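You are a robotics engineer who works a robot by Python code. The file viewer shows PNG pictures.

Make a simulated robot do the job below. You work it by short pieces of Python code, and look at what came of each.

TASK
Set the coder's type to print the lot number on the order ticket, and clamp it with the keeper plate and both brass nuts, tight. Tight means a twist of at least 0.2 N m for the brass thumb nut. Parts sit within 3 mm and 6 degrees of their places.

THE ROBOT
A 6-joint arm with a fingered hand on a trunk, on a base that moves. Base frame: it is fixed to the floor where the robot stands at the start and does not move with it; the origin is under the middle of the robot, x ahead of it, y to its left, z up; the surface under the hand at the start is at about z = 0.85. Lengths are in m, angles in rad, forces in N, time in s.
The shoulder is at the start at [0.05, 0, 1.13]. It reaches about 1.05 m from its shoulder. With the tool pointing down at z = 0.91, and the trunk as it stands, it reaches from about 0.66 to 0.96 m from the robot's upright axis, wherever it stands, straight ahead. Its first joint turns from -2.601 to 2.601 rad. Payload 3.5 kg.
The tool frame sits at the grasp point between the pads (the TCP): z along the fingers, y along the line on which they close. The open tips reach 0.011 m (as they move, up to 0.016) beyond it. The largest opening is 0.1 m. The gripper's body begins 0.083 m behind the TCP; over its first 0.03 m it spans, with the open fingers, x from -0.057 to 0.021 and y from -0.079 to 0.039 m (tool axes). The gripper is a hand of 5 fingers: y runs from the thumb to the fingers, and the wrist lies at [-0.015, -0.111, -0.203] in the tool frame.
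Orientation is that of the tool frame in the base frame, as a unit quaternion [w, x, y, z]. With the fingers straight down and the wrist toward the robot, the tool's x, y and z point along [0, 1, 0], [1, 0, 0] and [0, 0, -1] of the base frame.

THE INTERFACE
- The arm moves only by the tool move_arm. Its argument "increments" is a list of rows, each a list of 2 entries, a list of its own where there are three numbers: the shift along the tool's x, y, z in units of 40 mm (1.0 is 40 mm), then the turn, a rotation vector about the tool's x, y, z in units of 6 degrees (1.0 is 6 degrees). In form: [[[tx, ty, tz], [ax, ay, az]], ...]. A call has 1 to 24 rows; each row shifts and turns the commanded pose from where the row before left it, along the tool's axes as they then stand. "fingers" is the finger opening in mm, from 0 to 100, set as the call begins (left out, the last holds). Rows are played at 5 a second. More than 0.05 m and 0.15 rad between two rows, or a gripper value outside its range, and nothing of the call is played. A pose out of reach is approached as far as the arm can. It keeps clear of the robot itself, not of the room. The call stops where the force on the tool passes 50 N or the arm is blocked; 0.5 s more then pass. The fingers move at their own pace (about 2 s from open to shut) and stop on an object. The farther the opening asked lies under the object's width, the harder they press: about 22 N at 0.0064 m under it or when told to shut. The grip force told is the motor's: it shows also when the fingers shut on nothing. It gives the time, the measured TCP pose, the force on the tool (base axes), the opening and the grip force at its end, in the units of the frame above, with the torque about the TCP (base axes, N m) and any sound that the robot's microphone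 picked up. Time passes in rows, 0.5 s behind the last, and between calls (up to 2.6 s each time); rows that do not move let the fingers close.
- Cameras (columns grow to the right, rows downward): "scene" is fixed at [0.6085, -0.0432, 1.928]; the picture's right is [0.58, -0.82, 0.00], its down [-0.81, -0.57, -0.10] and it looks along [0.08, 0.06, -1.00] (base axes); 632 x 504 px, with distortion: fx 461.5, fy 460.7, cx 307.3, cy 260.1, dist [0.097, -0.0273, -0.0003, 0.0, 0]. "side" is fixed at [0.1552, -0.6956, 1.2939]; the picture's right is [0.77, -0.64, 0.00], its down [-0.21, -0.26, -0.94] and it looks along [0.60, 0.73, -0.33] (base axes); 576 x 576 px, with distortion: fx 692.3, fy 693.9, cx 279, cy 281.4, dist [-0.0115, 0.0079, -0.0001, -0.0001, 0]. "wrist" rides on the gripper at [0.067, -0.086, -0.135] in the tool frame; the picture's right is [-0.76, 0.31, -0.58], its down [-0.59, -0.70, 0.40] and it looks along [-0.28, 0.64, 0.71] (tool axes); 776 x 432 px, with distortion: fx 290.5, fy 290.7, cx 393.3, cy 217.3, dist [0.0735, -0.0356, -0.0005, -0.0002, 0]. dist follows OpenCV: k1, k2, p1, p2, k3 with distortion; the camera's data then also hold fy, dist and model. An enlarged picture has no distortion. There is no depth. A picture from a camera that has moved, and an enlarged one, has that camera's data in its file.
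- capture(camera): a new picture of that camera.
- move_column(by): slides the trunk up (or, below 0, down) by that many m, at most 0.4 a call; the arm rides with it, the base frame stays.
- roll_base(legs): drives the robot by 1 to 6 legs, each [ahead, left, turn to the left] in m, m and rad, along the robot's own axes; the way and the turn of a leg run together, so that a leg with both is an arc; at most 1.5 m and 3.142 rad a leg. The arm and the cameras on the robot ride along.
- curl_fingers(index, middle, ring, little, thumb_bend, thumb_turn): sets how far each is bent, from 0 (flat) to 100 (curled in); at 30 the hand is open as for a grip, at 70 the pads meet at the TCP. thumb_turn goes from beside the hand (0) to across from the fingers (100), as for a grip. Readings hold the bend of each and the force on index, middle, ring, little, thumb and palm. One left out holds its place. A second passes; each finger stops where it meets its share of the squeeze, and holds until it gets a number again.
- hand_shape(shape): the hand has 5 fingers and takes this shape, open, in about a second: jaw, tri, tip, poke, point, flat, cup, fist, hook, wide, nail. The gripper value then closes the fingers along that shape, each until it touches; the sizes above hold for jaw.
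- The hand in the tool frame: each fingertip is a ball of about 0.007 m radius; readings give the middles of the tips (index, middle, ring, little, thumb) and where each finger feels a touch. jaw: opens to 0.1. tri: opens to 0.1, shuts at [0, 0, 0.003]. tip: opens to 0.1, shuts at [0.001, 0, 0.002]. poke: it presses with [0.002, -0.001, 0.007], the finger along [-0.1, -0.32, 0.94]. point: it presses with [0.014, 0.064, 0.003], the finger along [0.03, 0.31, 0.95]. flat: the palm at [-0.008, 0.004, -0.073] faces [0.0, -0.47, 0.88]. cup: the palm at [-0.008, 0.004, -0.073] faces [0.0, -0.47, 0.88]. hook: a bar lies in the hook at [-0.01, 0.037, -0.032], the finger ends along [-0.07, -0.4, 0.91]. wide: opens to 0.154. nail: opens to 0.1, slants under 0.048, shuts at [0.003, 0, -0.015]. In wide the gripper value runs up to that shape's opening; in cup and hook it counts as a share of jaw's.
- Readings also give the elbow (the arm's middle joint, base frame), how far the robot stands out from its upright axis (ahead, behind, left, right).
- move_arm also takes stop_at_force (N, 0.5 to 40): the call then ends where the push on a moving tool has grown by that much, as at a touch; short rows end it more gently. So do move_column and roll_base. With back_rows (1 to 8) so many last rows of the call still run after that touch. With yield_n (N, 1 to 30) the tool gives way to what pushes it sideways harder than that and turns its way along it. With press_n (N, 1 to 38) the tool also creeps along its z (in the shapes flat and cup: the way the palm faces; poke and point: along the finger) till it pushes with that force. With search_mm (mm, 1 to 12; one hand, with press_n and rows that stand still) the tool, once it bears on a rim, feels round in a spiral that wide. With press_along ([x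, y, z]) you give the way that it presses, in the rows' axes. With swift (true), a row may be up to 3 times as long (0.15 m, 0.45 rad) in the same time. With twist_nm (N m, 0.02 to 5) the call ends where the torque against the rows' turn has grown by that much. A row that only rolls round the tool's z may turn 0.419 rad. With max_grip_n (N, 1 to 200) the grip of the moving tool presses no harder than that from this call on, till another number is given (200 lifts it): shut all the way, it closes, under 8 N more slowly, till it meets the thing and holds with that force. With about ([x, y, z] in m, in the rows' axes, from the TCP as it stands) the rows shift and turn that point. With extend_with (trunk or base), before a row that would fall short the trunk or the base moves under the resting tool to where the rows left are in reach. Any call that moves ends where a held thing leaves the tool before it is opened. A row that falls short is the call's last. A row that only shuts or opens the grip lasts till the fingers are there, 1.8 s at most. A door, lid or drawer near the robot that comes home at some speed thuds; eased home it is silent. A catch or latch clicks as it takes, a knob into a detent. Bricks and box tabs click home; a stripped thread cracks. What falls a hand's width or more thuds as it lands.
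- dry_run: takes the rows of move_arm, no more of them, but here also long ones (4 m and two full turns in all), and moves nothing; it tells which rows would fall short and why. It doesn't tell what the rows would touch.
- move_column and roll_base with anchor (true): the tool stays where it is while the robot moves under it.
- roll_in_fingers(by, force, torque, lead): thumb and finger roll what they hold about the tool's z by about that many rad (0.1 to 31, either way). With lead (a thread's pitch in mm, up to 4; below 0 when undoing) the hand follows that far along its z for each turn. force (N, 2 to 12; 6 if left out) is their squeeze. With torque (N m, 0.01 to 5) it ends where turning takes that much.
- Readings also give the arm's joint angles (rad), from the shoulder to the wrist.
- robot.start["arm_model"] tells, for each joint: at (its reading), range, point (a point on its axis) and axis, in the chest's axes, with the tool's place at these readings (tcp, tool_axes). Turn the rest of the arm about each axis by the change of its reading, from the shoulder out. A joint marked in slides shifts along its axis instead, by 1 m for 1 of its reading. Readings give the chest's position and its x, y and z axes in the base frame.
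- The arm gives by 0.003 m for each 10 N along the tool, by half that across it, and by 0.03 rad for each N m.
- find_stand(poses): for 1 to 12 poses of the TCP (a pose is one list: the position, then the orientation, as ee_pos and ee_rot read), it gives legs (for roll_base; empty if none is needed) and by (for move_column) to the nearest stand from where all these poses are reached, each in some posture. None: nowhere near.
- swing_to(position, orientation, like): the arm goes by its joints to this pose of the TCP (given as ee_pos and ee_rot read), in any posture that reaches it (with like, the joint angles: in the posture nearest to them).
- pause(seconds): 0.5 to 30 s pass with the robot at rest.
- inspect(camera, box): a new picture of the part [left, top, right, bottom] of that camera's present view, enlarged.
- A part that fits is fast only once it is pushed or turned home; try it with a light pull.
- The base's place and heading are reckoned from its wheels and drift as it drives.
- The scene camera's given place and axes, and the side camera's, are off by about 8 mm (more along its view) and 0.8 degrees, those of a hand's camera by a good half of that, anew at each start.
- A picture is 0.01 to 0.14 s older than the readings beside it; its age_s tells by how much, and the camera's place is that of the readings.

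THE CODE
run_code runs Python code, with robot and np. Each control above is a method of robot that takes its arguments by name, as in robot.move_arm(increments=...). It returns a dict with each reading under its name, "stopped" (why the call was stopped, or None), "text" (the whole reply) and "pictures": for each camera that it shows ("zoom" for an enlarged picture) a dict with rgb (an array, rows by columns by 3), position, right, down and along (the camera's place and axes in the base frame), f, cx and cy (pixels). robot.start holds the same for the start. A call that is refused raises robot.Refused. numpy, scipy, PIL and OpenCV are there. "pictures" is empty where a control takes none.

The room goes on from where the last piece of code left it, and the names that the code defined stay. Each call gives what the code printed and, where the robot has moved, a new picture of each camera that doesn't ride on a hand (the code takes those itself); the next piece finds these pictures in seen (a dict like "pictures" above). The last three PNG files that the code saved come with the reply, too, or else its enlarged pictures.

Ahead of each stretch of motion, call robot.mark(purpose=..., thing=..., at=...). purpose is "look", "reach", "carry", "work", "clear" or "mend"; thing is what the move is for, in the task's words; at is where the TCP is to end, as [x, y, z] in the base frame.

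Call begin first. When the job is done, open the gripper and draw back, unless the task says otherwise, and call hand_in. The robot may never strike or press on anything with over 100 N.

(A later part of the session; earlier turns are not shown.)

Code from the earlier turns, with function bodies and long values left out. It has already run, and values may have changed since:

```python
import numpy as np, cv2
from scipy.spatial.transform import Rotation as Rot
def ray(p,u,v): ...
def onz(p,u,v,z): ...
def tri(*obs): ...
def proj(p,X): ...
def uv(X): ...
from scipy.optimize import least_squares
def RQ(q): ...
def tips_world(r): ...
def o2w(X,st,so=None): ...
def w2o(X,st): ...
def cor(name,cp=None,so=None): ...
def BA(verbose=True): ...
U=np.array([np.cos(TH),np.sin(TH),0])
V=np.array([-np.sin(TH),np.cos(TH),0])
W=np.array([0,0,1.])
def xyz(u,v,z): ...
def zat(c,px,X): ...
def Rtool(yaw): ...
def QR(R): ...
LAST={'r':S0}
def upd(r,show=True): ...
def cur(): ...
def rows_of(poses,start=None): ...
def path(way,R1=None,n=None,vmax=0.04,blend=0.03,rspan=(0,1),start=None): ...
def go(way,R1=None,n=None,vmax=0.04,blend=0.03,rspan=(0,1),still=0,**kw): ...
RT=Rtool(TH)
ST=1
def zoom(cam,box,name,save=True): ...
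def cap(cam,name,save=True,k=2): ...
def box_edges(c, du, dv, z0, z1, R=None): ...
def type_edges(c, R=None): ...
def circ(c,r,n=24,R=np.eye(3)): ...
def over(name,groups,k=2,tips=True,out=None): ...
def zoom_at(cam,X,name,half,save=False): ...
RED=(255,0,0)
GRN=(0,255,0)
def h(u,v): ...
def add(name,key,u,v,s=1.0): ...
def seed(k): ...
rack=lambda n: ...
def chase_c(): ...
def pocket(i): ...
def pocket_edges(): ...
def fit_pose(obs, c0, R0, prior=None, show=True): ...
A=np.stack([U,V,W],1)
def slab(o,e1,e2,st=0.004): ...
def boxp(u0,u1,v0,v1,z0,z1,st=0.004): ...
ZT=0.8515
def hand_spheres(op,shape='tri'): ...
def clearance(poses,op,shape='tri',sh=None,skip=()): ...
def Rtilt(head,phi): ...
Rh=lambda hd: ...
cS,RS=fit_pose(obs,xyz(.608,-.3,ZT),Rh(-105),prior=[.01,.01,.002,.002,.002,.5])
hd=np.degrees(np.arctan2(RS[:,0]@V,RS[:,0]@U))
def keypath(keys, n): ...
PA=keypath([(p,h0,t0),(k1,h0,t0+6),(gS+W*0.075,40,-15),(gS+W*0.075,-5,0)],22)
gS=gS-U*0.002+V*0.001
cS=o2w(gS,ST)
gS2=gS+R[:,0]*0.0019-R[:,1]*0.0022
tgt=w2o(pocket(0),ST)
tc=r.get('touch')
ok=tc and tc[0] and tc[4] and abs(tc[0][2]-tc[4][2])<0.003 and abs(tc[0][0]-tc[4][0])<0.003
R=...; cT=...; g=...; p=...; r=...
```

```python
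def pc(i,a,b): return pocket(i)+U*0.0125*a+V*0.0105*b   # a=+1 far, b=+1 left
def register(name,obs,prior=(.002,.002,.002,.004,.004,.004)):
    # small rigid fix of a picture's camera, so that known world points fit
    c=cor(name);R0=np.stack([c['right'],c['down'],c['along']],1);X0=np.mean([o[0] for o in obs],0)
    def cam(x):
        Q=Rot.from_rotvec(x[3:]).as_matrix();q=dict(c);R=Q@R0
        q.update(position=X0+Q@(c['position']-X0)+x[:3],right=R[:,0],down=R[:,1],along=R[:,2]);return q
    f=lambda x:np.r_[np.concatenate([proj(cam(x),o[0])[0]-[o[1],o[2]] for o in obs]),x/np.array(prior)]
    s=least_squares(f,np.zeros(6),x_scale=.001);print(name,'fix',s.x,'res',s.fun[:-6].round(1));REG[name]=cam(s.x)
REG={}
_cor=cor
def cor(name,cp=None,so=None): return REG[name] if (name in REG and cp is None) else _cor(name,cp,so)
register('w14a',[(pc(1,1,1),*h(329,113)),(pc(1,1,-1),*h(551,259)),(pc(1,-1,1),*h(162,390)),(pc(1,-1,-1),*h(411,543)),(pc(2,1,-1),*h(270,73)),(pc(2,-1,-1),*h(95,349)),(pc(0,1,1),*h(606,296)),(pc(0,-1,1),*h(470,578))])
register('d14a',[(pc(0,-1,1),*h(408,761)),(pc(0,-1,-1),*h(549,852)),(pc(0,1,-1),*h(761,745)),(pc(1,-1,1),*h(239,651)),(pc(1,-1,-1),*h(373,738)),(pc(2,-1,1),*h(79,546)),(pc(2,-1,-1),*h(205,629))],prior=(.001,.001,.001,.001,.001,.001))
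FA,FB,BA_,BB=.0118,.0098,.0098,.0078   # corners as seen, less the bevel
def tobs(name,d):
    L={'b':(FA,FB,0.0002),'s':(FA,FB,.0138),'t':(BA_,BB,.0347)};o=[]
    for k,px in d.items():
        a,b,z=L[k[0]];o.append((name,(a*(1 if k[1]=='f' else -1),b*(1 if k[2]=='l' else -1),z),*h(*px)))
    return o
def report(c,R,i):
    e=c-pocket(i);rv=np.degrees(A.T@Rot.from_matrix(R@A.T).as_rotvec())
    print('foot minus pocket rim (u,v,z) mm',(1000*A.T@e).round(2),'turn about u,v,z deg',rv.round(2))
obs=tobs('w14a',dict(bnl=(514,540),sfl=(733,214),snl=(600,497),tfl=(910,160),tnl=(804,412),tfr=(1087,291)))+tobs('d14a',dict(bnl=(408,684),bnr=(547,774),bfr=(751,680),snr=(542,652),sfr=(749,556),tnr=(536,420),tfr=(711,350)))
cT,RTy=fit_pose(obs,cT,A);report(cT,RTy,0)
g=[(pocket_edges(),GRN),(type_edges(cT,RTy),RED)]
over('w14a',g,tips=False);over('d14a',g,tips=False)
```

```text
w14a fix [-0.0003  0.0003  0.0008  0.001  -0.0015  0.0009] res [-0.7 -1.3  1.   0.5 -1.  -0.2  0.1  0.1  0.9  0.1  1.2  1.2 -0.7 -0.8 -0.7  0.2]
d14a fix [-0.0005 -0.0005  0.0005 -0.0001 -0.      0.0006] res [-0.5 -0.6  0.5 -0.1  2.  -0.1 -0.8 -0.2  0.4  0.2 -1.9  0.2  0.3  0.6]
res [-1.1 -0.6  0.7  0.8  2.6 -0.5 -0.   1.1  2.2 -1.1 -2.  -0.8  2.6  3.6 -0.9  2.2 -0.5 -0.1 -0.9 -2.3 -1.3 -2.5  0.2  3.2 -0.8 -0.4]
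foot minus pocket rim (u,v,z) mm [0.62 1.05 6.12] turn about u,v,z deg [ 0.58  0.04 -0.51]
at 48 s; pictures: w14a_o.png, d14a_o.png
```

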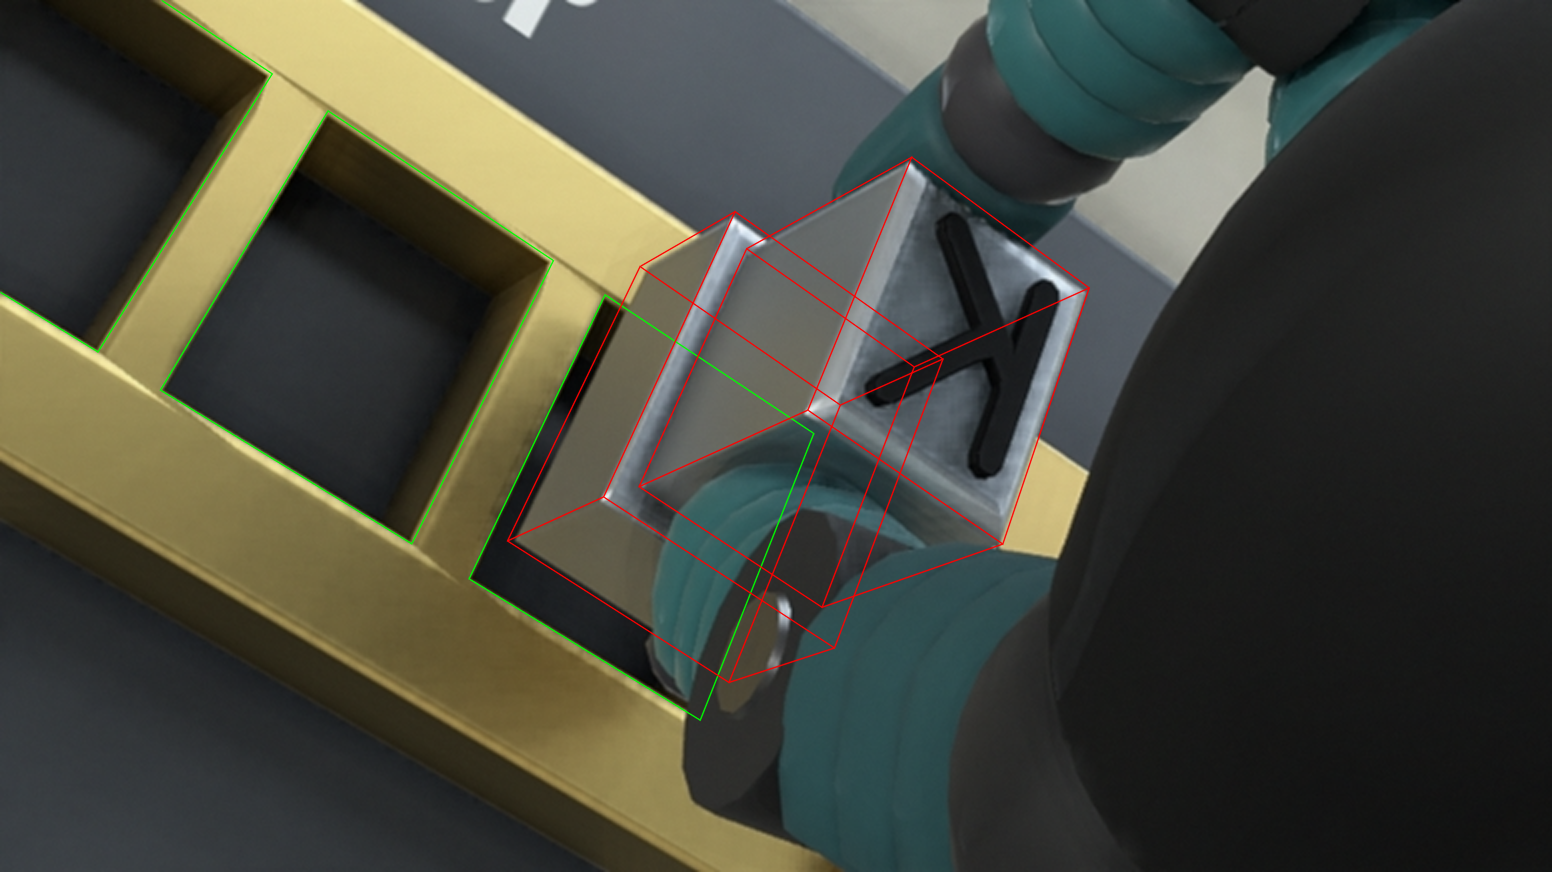

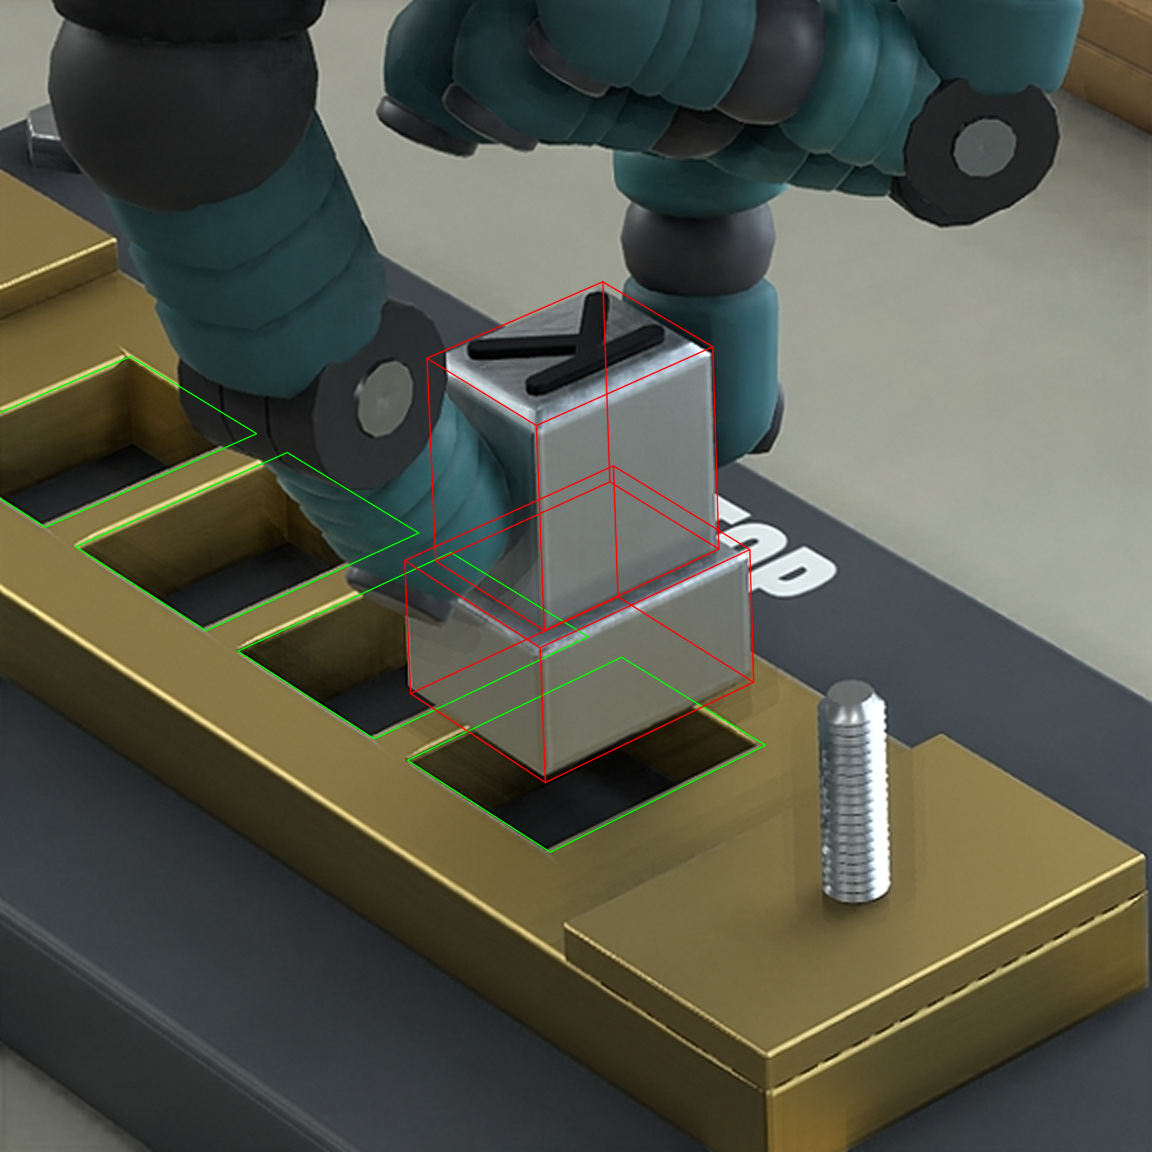

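```python
def insert(c,Rty,i,extra=0.0006,stop=2.5):
    p,R=cur();e=c-pocket(i);dz=e[2]+0.0098+extra
    Rc=A@Rty.T;co=p+R[:,2]*0.0275
    lat=-e*np.array([1,1,0]);p1=co+lat+Rc@(p-co);R1=Rc@R
    zs=[min(0.0025,e[2]*0.4),max(e[2]-0.0012,0.003)]+list(np.linspace(max(e[2]-0.0012,0.003),dz,5)[1:])
    P=[(p1-W*z,R1) for z in zs]
    r=upd(robot.move_arm(increments=rows_of(P),stop_at_force=stop))
    print('went down',round(p[2]-r['ee_pos'][2],4),'of',round(dz,4),r.get('touch'));return r
def look(i,n,tips=False):
    cap('wrist','wcur',save=False)
    zoom_at('wrist',pocket(i)+[0,0,0.016],f'w{n}a',90)
    zoom_at('side',pocket(i)+[0,0,0.016],f'd{n}a',48)
seat=lambda i:pocket(i)-W*0.0098
r=insert(cT,RTy,0)
look(0,15)
g=[(pocket_edges(),GRN),(type_edges(seat(0)),RED)]
over('w15a',g,tips=False);over('d15a',g,tips=False)
```

```text
t 50.0 stop None | pos [ 0.5056 -0.1396  0.8947] uv [ 0.4926 -0.1802  0.8947] rot err [-0.65 -0.03 -0.04] | F [0.2, 1.2, 0.5] M [0.02, 0.01, -0.02] open 0.0151 grip 5.1 ff [4.8, 0.0, 0.0, 0.1, 4.4, 0.0]
went down 0.0143 of 0.0165 [[0.0007, 0.0101, 0.0037], None, None, None, [-0.0003, -0.01, 0.0029]]
at 50 s; pictures: scene, side, w15a_o.png, d15a_o.png
```

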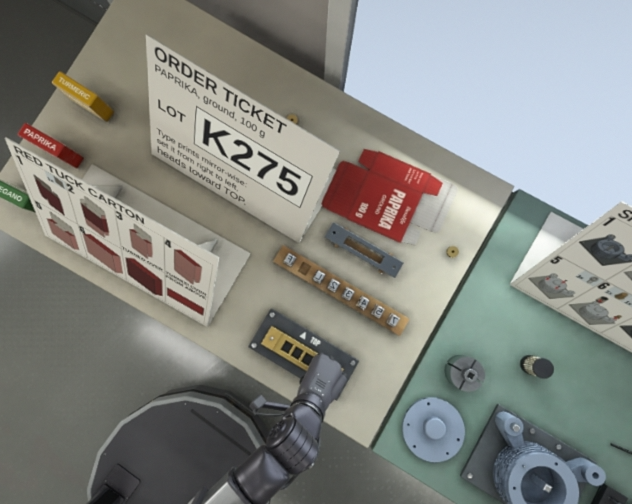

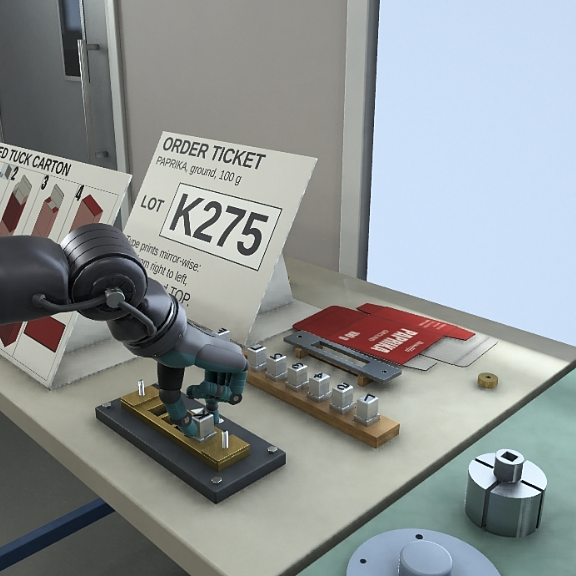

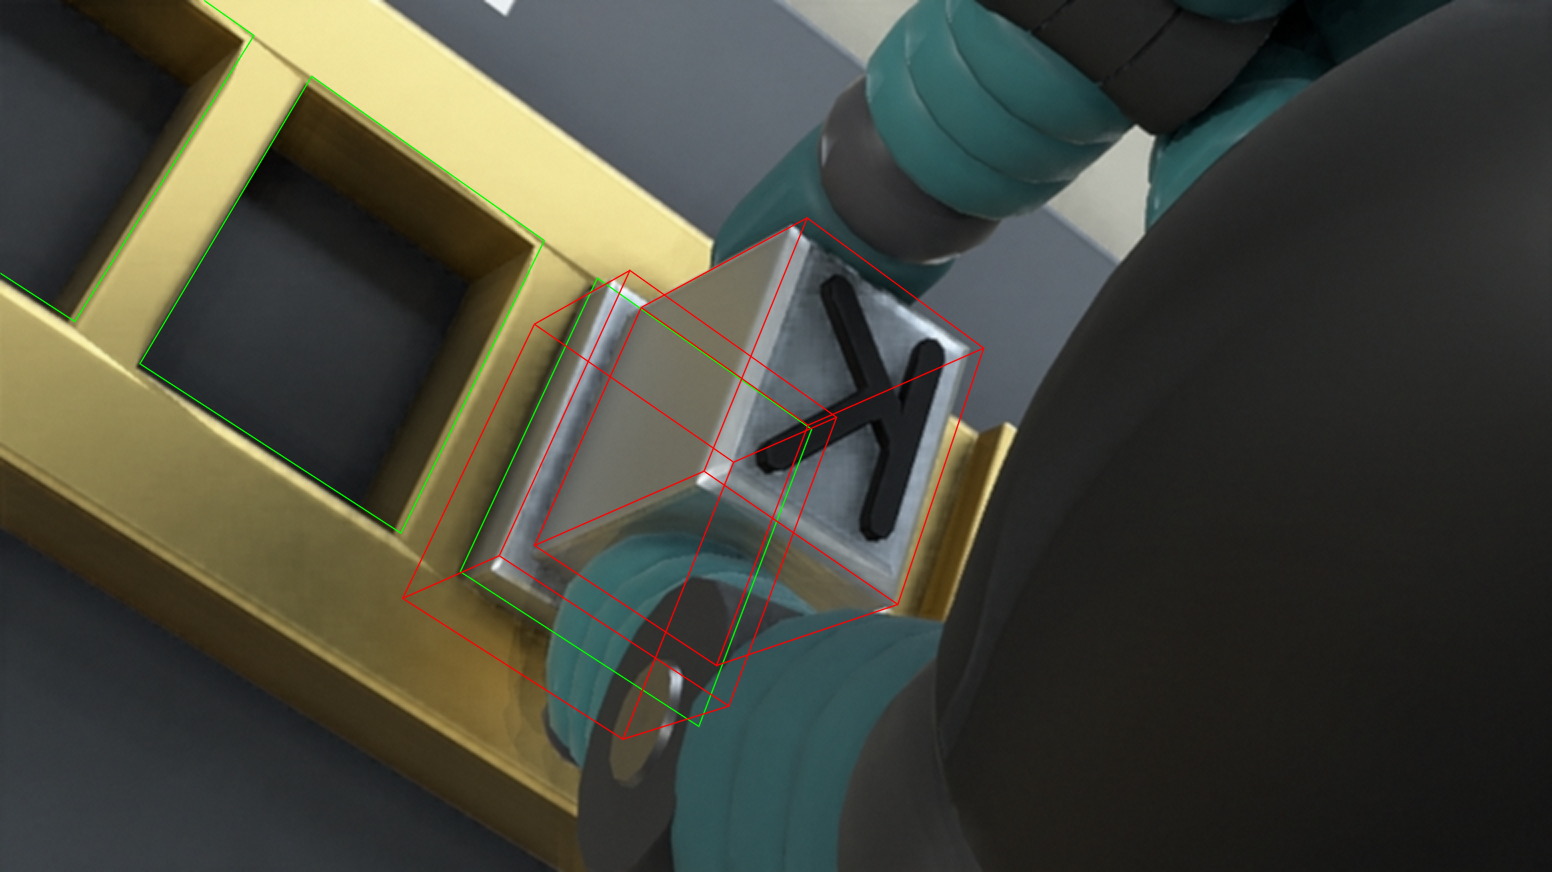

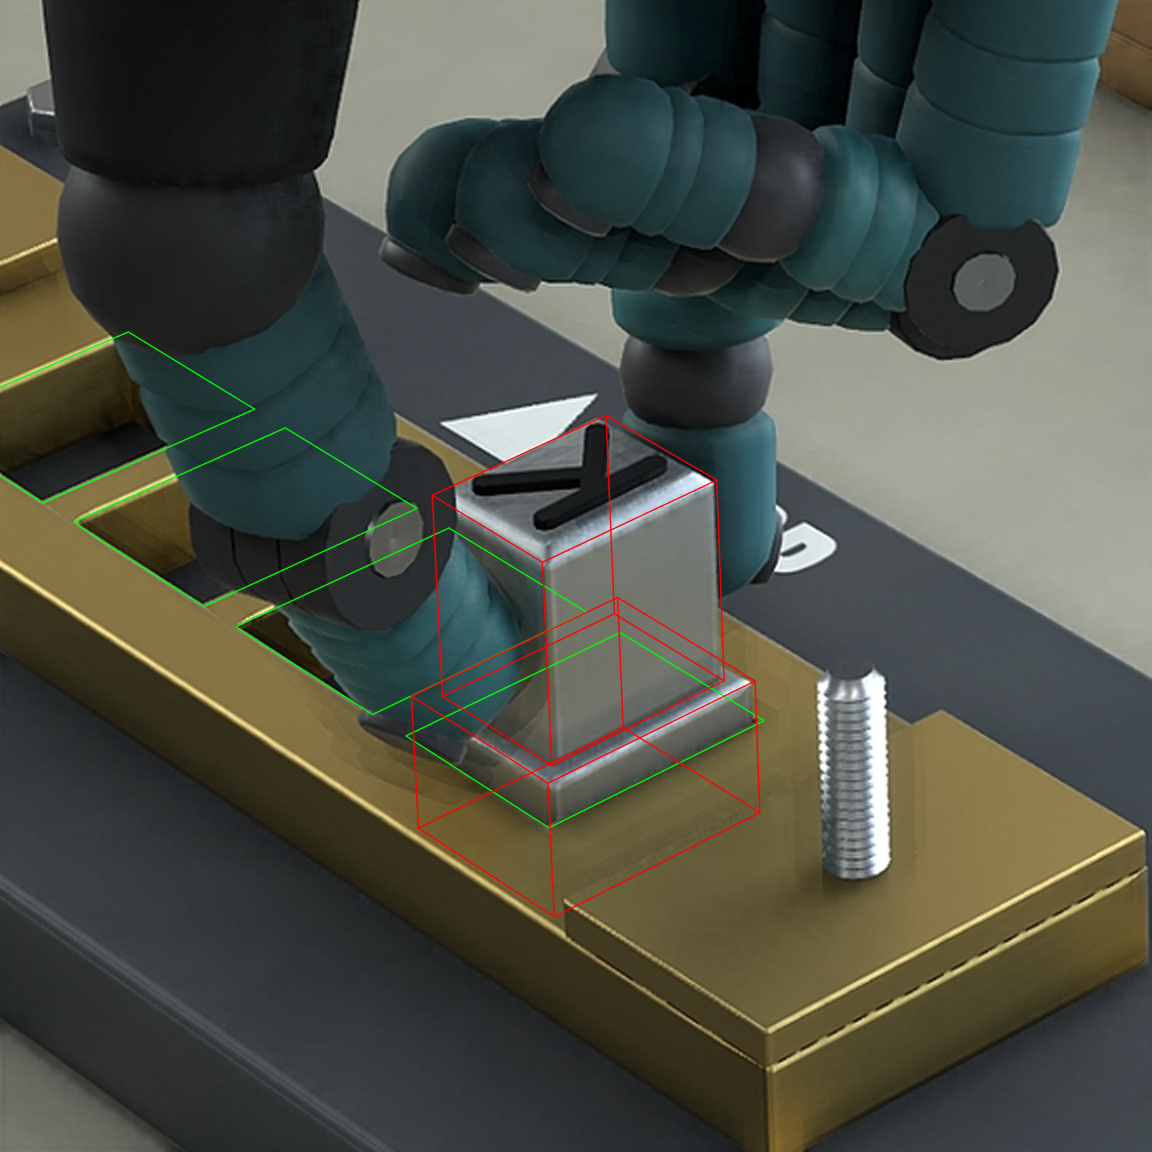

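```python
# keep my own estimate of the commanded pose: single readings carry about 1 mm of noise
EST={'p':w2o(seat(0),ST)+W*0.0275,'R':RT.copy()}
EST['p']=0.6*EST['p']+0.4*np.array(LAST['r']['ee_pos'])
def cur(): return EST['p'].copy(),EST['R'].copy()
def meas(): r=LAST['r'];return np.array(r['ee_pos']),RQ(r['ee_rot'])
def resync(): EST['p'],EST['R']=meas()
def run(rows,gain=0.2,**kw):
    r=robot.move_arm(increments=rows,**kw);upd(r)
    p,R=cur()
    for t,a in rows: p=p+R@np.array(t)*0.04;R=R@Rot.from_rotvec(np.array(a)*np.radians(6)).as_matrix()
    pm,Rm=meas()
    if r['stopped'] or 'press_n' in kw or np.linalg.norm(pm-p)>0.005: EST['p'],EST['R']=pm,Rm;print('  (estimate reset)')
    else:
        print('  reading - estimate mm',(1000*A.T@(pm-p)).round(1))
        EST['p']=p+gain*(pm-p);EST['R']=Rot.from_rotvec(gain*Rot.from_matrix(Rm@R.T).as_rotvec()).as_matrix()@R
    return r
STILL=[[0,0,0],[0,0,0]]
def go(way,R1=None,n=None,vmax=0.04,blend=0.03,rspan=(0,1),pre=0,still=0,**kw):
    return run([STILL]*pre+rows_of(path(way,R1,n,vmax,blend,rspan))+[STILL]*still,**kw)
def to_rack(n,tag):
    gp=w2o(rack(n),ST)+W*0.0285
    p,R=cur()
    robot.mark(purpose='reach',thing='type '+n,at=list(map(float,gp)))
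    r=go([p+W*0.036,gp+W*0.044,gp+W*0.024],RT,n=11,blend=0.03,pre=1,fingers=36)
    cap('wrist','wcur',save=False)
    zoom_at('wrist',rack(n)+W*.025,f'w{tag}a',100)
    zoom_at('side',rack(n)+W*.035,f'd{tag}a',52)
    g=[(type_edges(rack(n)),RED)]
    over(f'w{tag}a',g);over(f'd{tag}a',g);print(r['fingertips']);return gp
gp=to_rack('2',16)
```

```text
t 54.0 stop None | pos [ 0.6708 -0.0673  0.9091] uv [ 0.6631 -0.1216  0.9091] rot err [-0.65 -0.03 -0.04] | F [-0.8, -0.5, -0.2] M [0.01, 0.0, -0.01] open 0.0344 grip 0.0 ff [0.1, 0.1, 0.0, 0.0, 0.0, 0.1]
  reading - estimate mm [ 1.1  0.8 -2.2]
[[0.0, 0.0252, 0.0041], [-0.0091, -0.0119, -0.0322], [-0.0232, -0.0157, -0.0413], [-0.0333, -0.0163, -0.0473], [-0.001, -0.0264, 0.0026]]
at 54 s; pictures: scene, side, w16a_o.png, d16a_o.png
```

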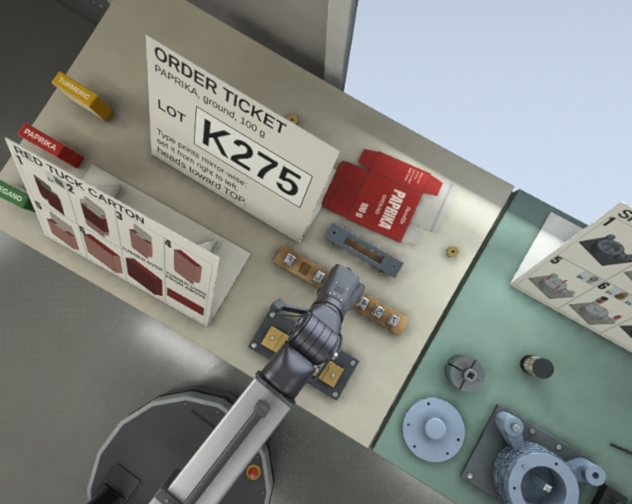

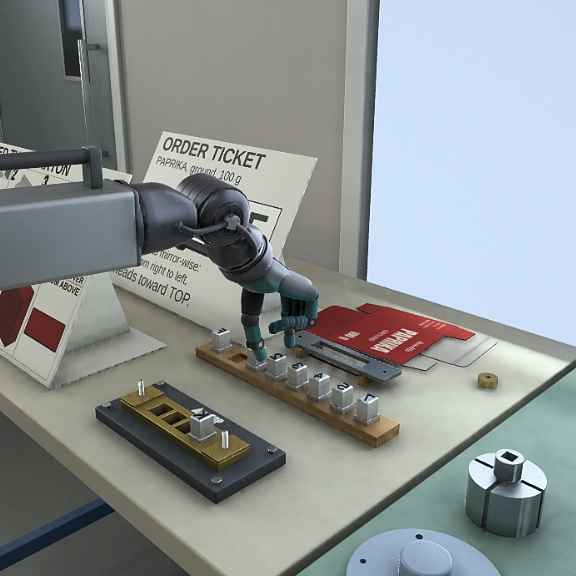

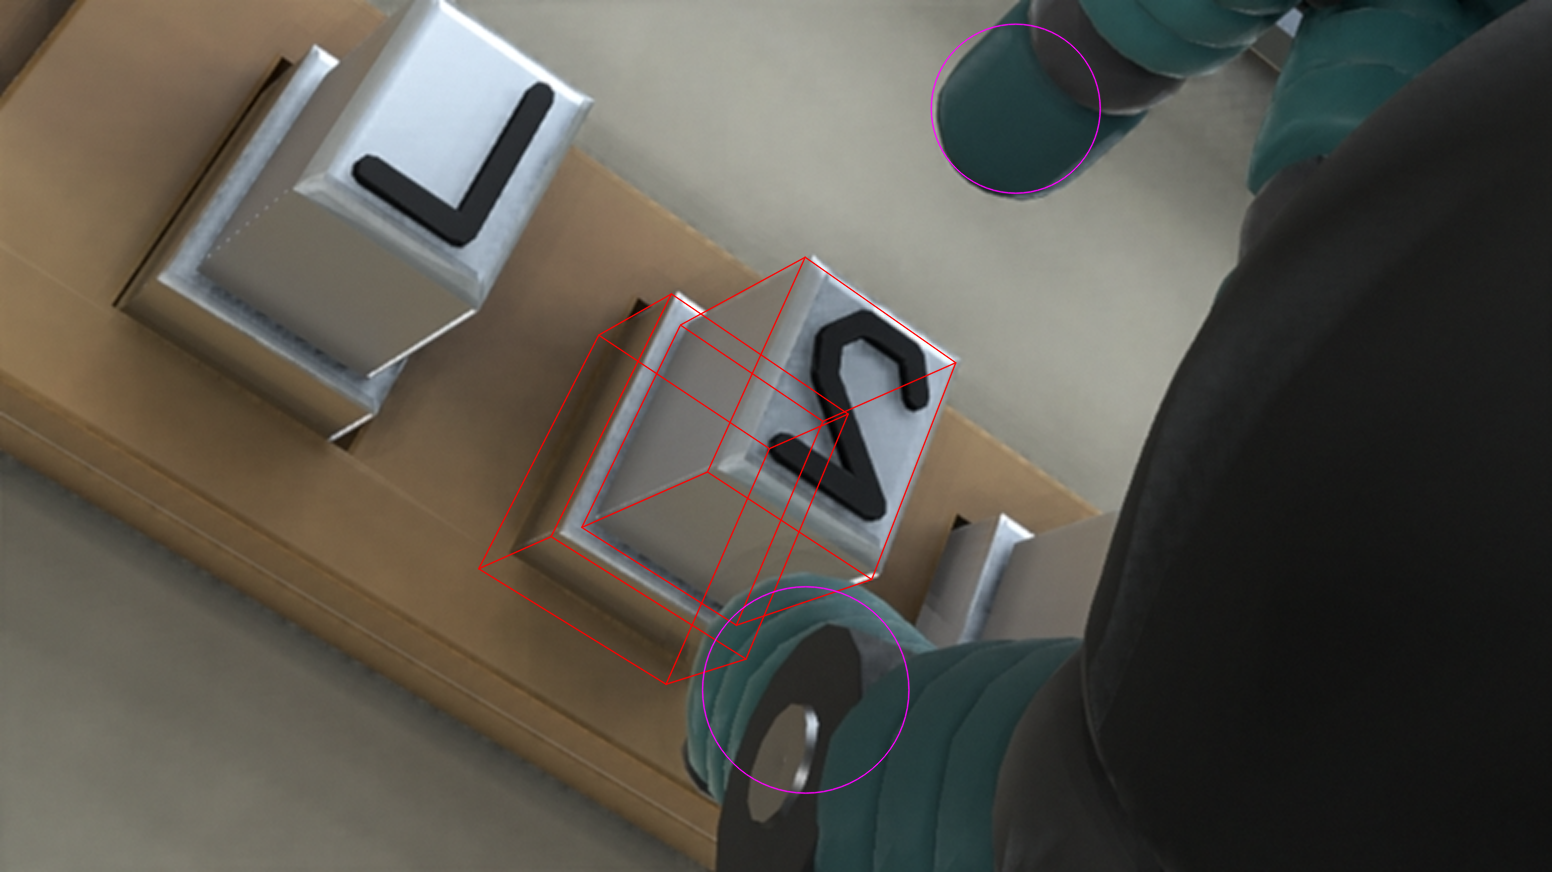

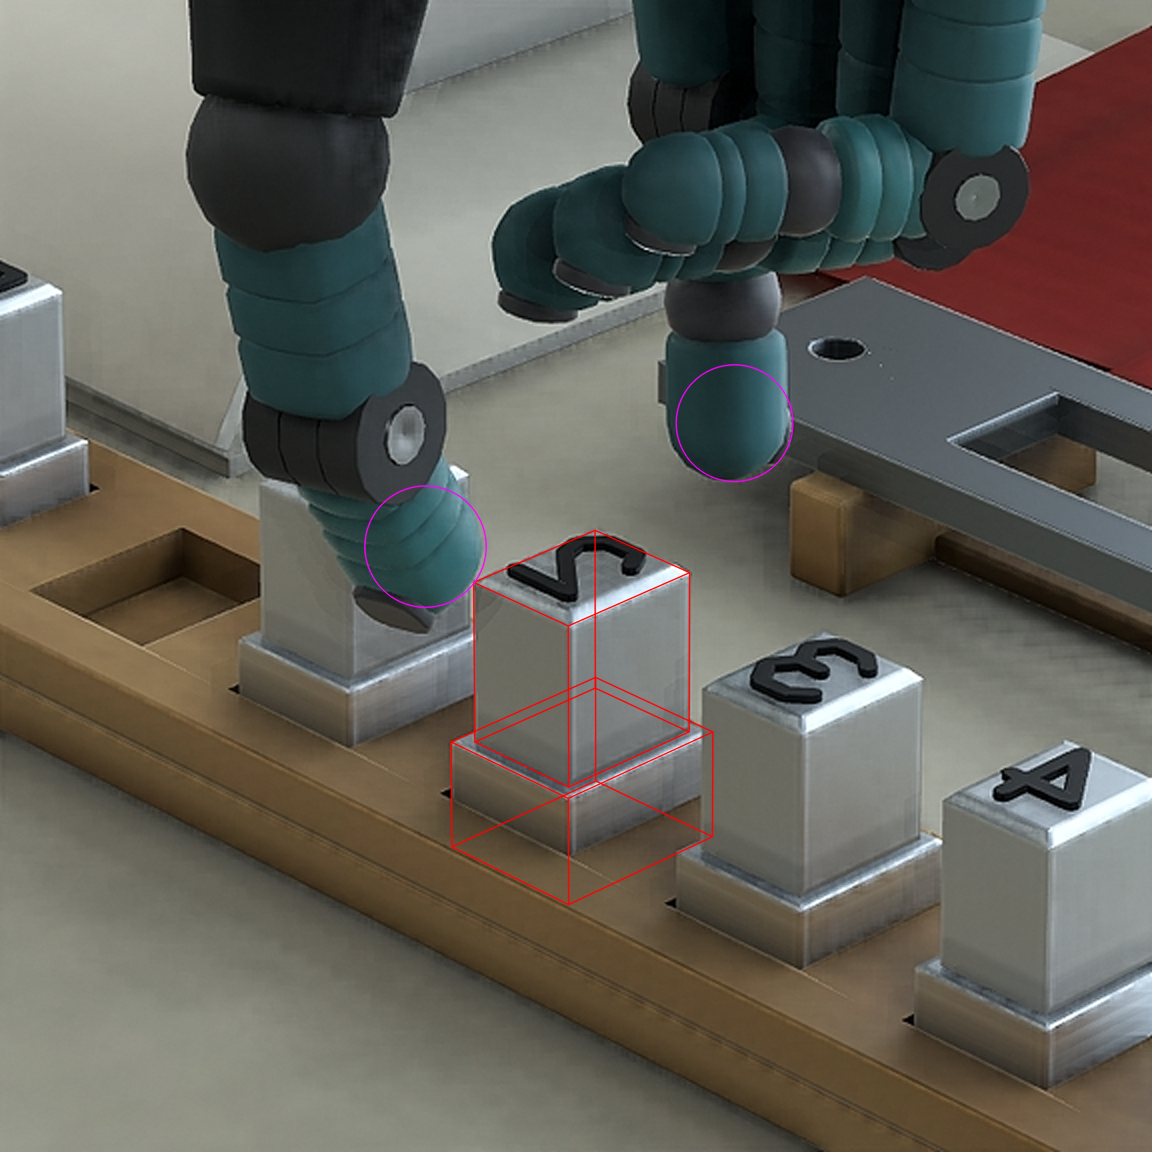

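```python
def grab(n,fix):
    pm,_=meas();EST['p']=pm+A@np.array(fix)/1000
    gp=w2o(rack(n),ST)+W*0.028
    go([gp],RT,n=4)
    r=run([STILL]*2,fingers=0,max_grip_n=5)
    print(r['fingertips'],r.get('touch'));return r
def steady(r):
    tc=r.get('touch');return bool(tc and tc[0] and tc[4] and abs(tc[0][2]-tc[4][2])<0.0025 and abs(tc[0][0]-tc[4][0])<0.0025 and r['finger forces'][0]>2.5)
def carry(n,i,tag):
    global cT
    tgt=w2o(seat(i),ST)+W*0.028;hov=tgt+W*0.0155;p,R=cur()
    robot.mark(purpose='carry',thing='type '+n,at=list(map(float,tgt)))
    r=go([p+W*0.05,hov+W*0.03,hov],RT,n=14,blend=0.03)
    print(r['fingertips'],r.get('touch'))
    look(i,tag);p,R=meas();cT=o2w(p+R[:,2]*0.0275,ST)
    g=[(pocket_edges(),GRN),(type_edges(cT),RED)]
    over(f'w{tag}a',g,tips=False);over(f'd{tag}a',g,tips=False)
r=grab('2',(-0.5,0.6,0.2))
zoom_at('side',rack('2')+W*.03,'d17a',48);over('d17a',[(type_edges(rack('2')),RED)],tips=False)
```

```text
t 55.2 stop None | pos [ 0.6697 -0.0684  0.8869] uv [ 0.6619 -0.1226  0.8869] rot err [-0.65 -0.03 -0.04] | F [0.8, 0.4, -0.2] M [0.0, 0.02, -0.03] open 0.0344 grip 0.1 ff [0.1, 0.0, 0.0, 0.0, 0.0, 0.1]
  reading - estimate mm [-0.1 -0.2  0.1]
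t 56.7 stop None | pos [ 0.6696 -0.0684  0.8869] uv [ 0.6618 -0.1226  0.8869] rot err [-0.65 -0.03 -0.04] | F [0.4, 0.1, 0.9] M [0.02, -0.03, 0.0] open 0.0175 grip 5.2 ff [3.9, 0.1, 0.0, 0.1, 3.7, 0.0]
  reading - estimate mm [-0.2 -0.2  0.1]
[[0.0005, 0.0164, 0.0035], [-0.0089, -0.014, -0.0364], [-0.0228, -0.0177, -0.0451], [-0.0318, -0.0168, -0.0534], [-0.0005, -0.0147, 0.0023]] [[0.0012, 0.011, 0.0023], None, None, None, [0.0002, -0.0094, 0.0029]]
at 57 s; pictures: scene, side, d17a_o.png
```

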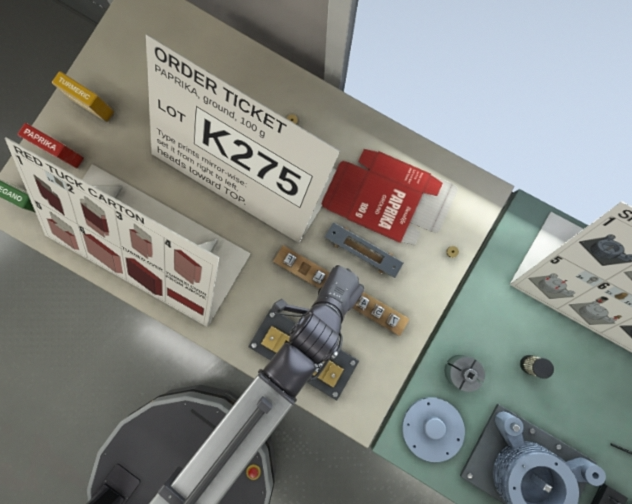

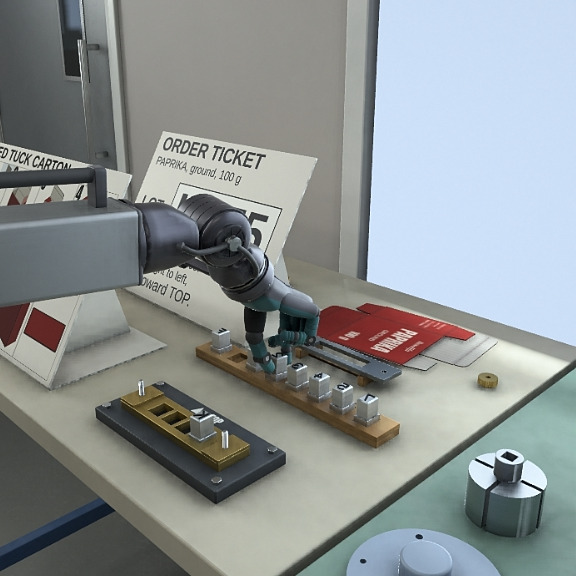

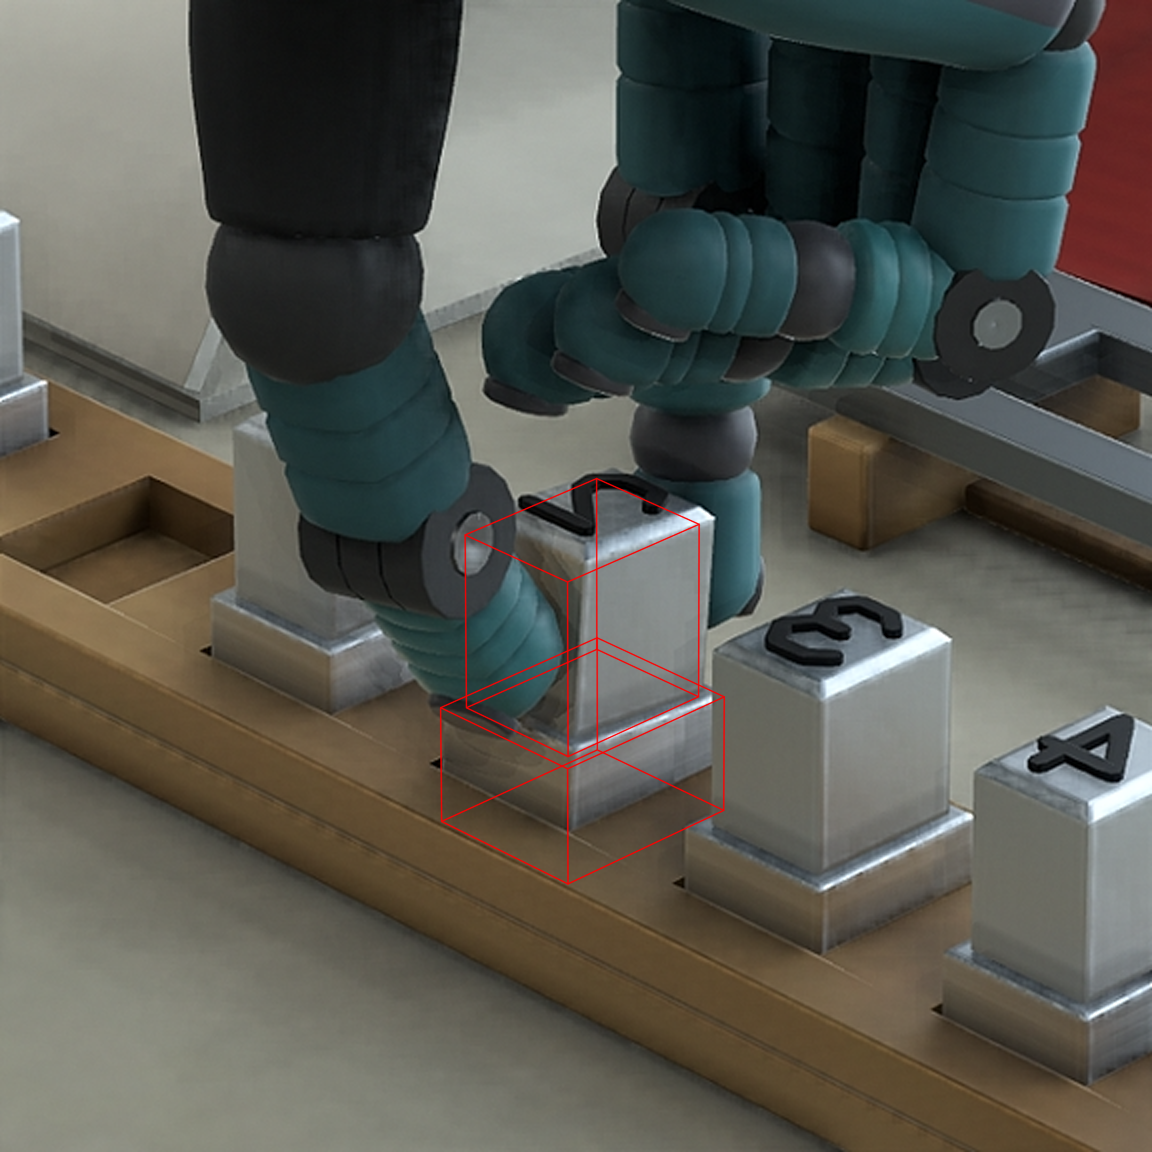

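```python
p,R=cur()
r=go([p-U*0.0022-W*0.0012],n=2)
print(r['fingertips'],r.get('touch'))
zoom_at('side',rack('2')+W*.03,'d18a',48);over('d18a',[(type_edges(rack('2')),RED)],tips=False)
```

```text
t 57.5 stop None | pos [ 0.6693 -0.0681  0.8853] uv [ 0.6616 -0.1223  0.8853] rot err [-0.65 -0.03 -0.04] | F [1.5, 0.7, -0.5] M [-0.03, -0.04, -0.01] open 0.0168 grip 5.4 ff [5.2, 0.1, 0.1, 0.0, 3.6, 0.0]
  reading - estimate mm [ 1.8  0.2 -0.3]
[[0.0005, 0.0164, 0.0035], [-0.0091, -0.0158, -0.0448], [-0.0227, -0.02, -0.0522], [-0.0321, -0.0176, -0.0592], [-0.0005, -0.0147, 0.0023]] [[0.0008, 0.01, 0.0027], None, None, None, [-0.0002, -0.0089, 0.0021]]
at 58 s; pictures: scene, side, d18a_o.png
```

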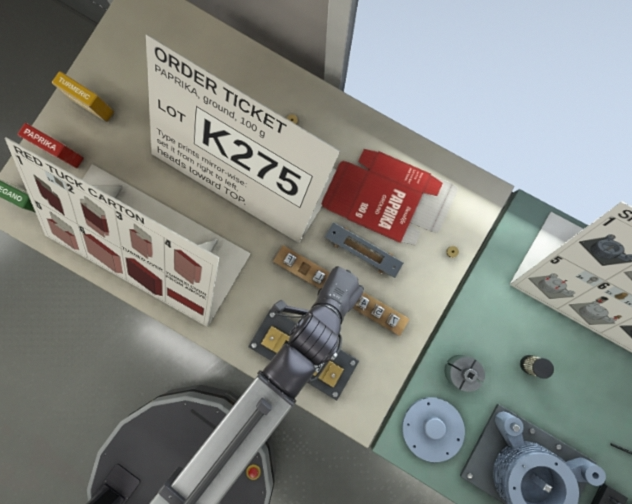

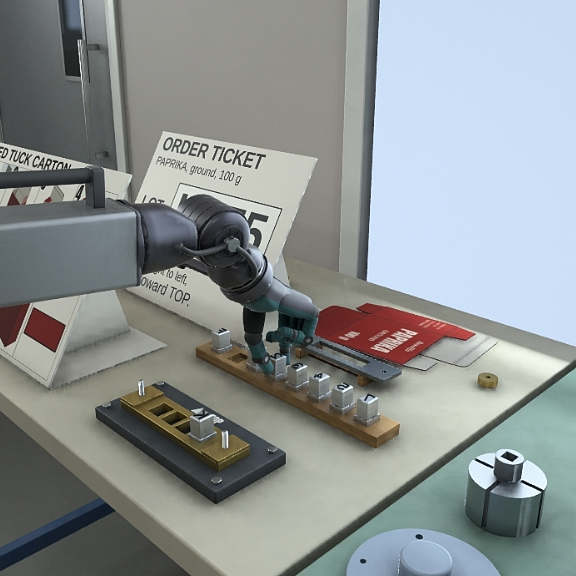

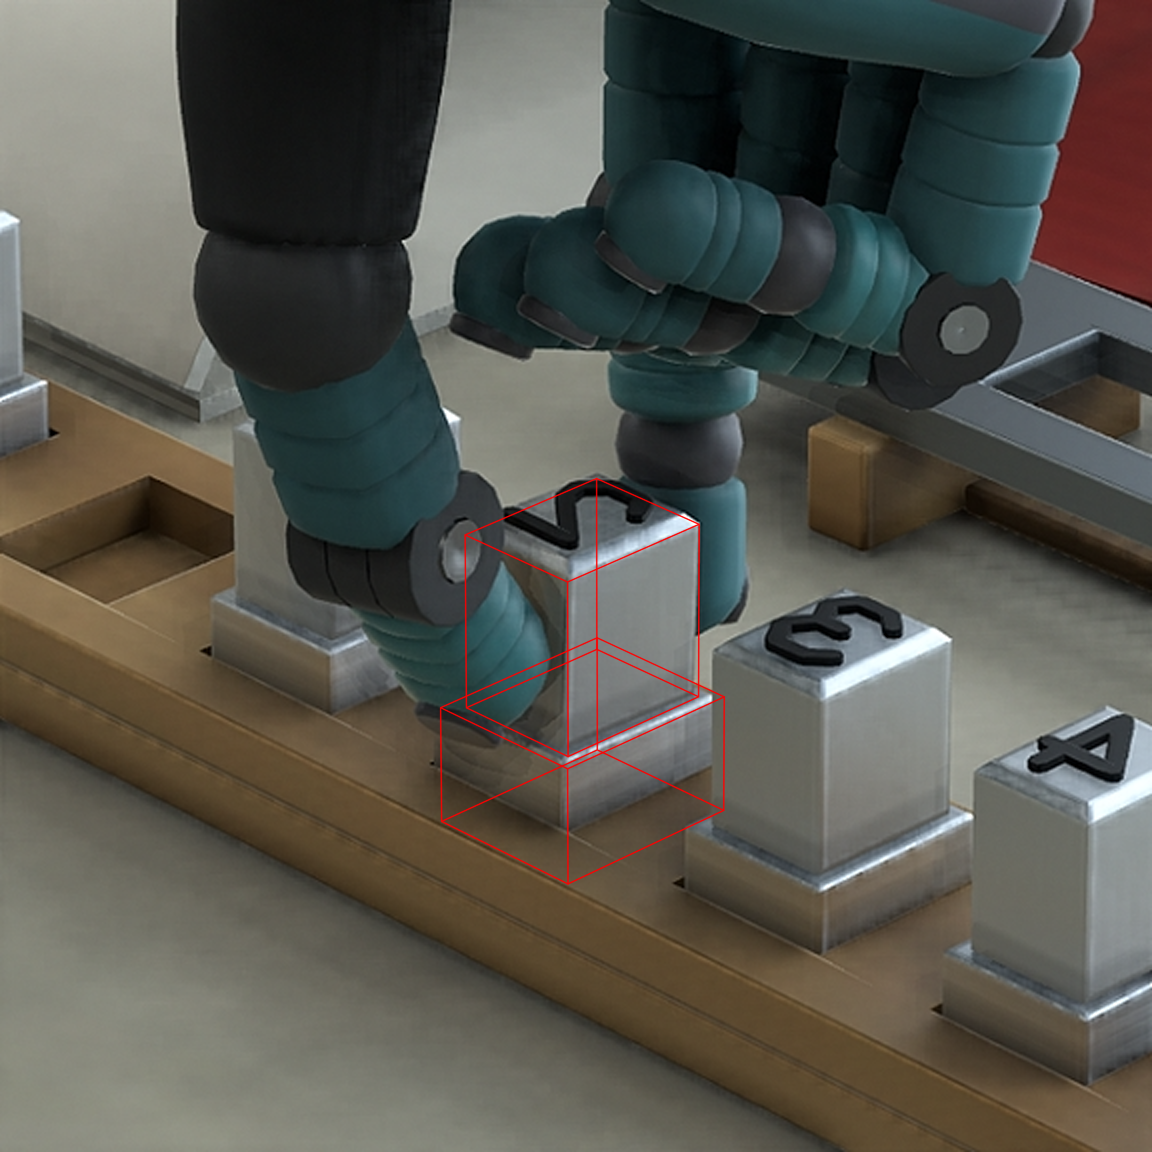

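```python
carry('2',1,19)
```

```text
t 60.7 stop None | pos [ 0.5032 -0.1149  0.912 ] uv [ 0.4922 -0.1554  0.912 ] rot err [-0.32 -0.01  0.53] | F [0.3, -0.1, -1.1] M [0.01, 0.02, 0.0] open 0.0168 grip 4.9 ff [4.4, 0.1, 0.0, 0.0, 4.3, 0.0]
  reading - estimate mm [-0.2 -0.9  1.2]
[[0.0005, 0.0164, 0.0035], [-0.0089, -0.0152, -0.0453], [-0.0237, -0.0199, -0.0533], [-0.0321, -0.0176, -0.0592], [-0.0005, -0.0147, 0.0023]] [[0.0008, 0.0111, 0.003], None, None, None, [-0.0001, -0.0089, 0.0024]]
at 61 s; pictures: scene, side, w19a_o.png, d19a_o.png
```

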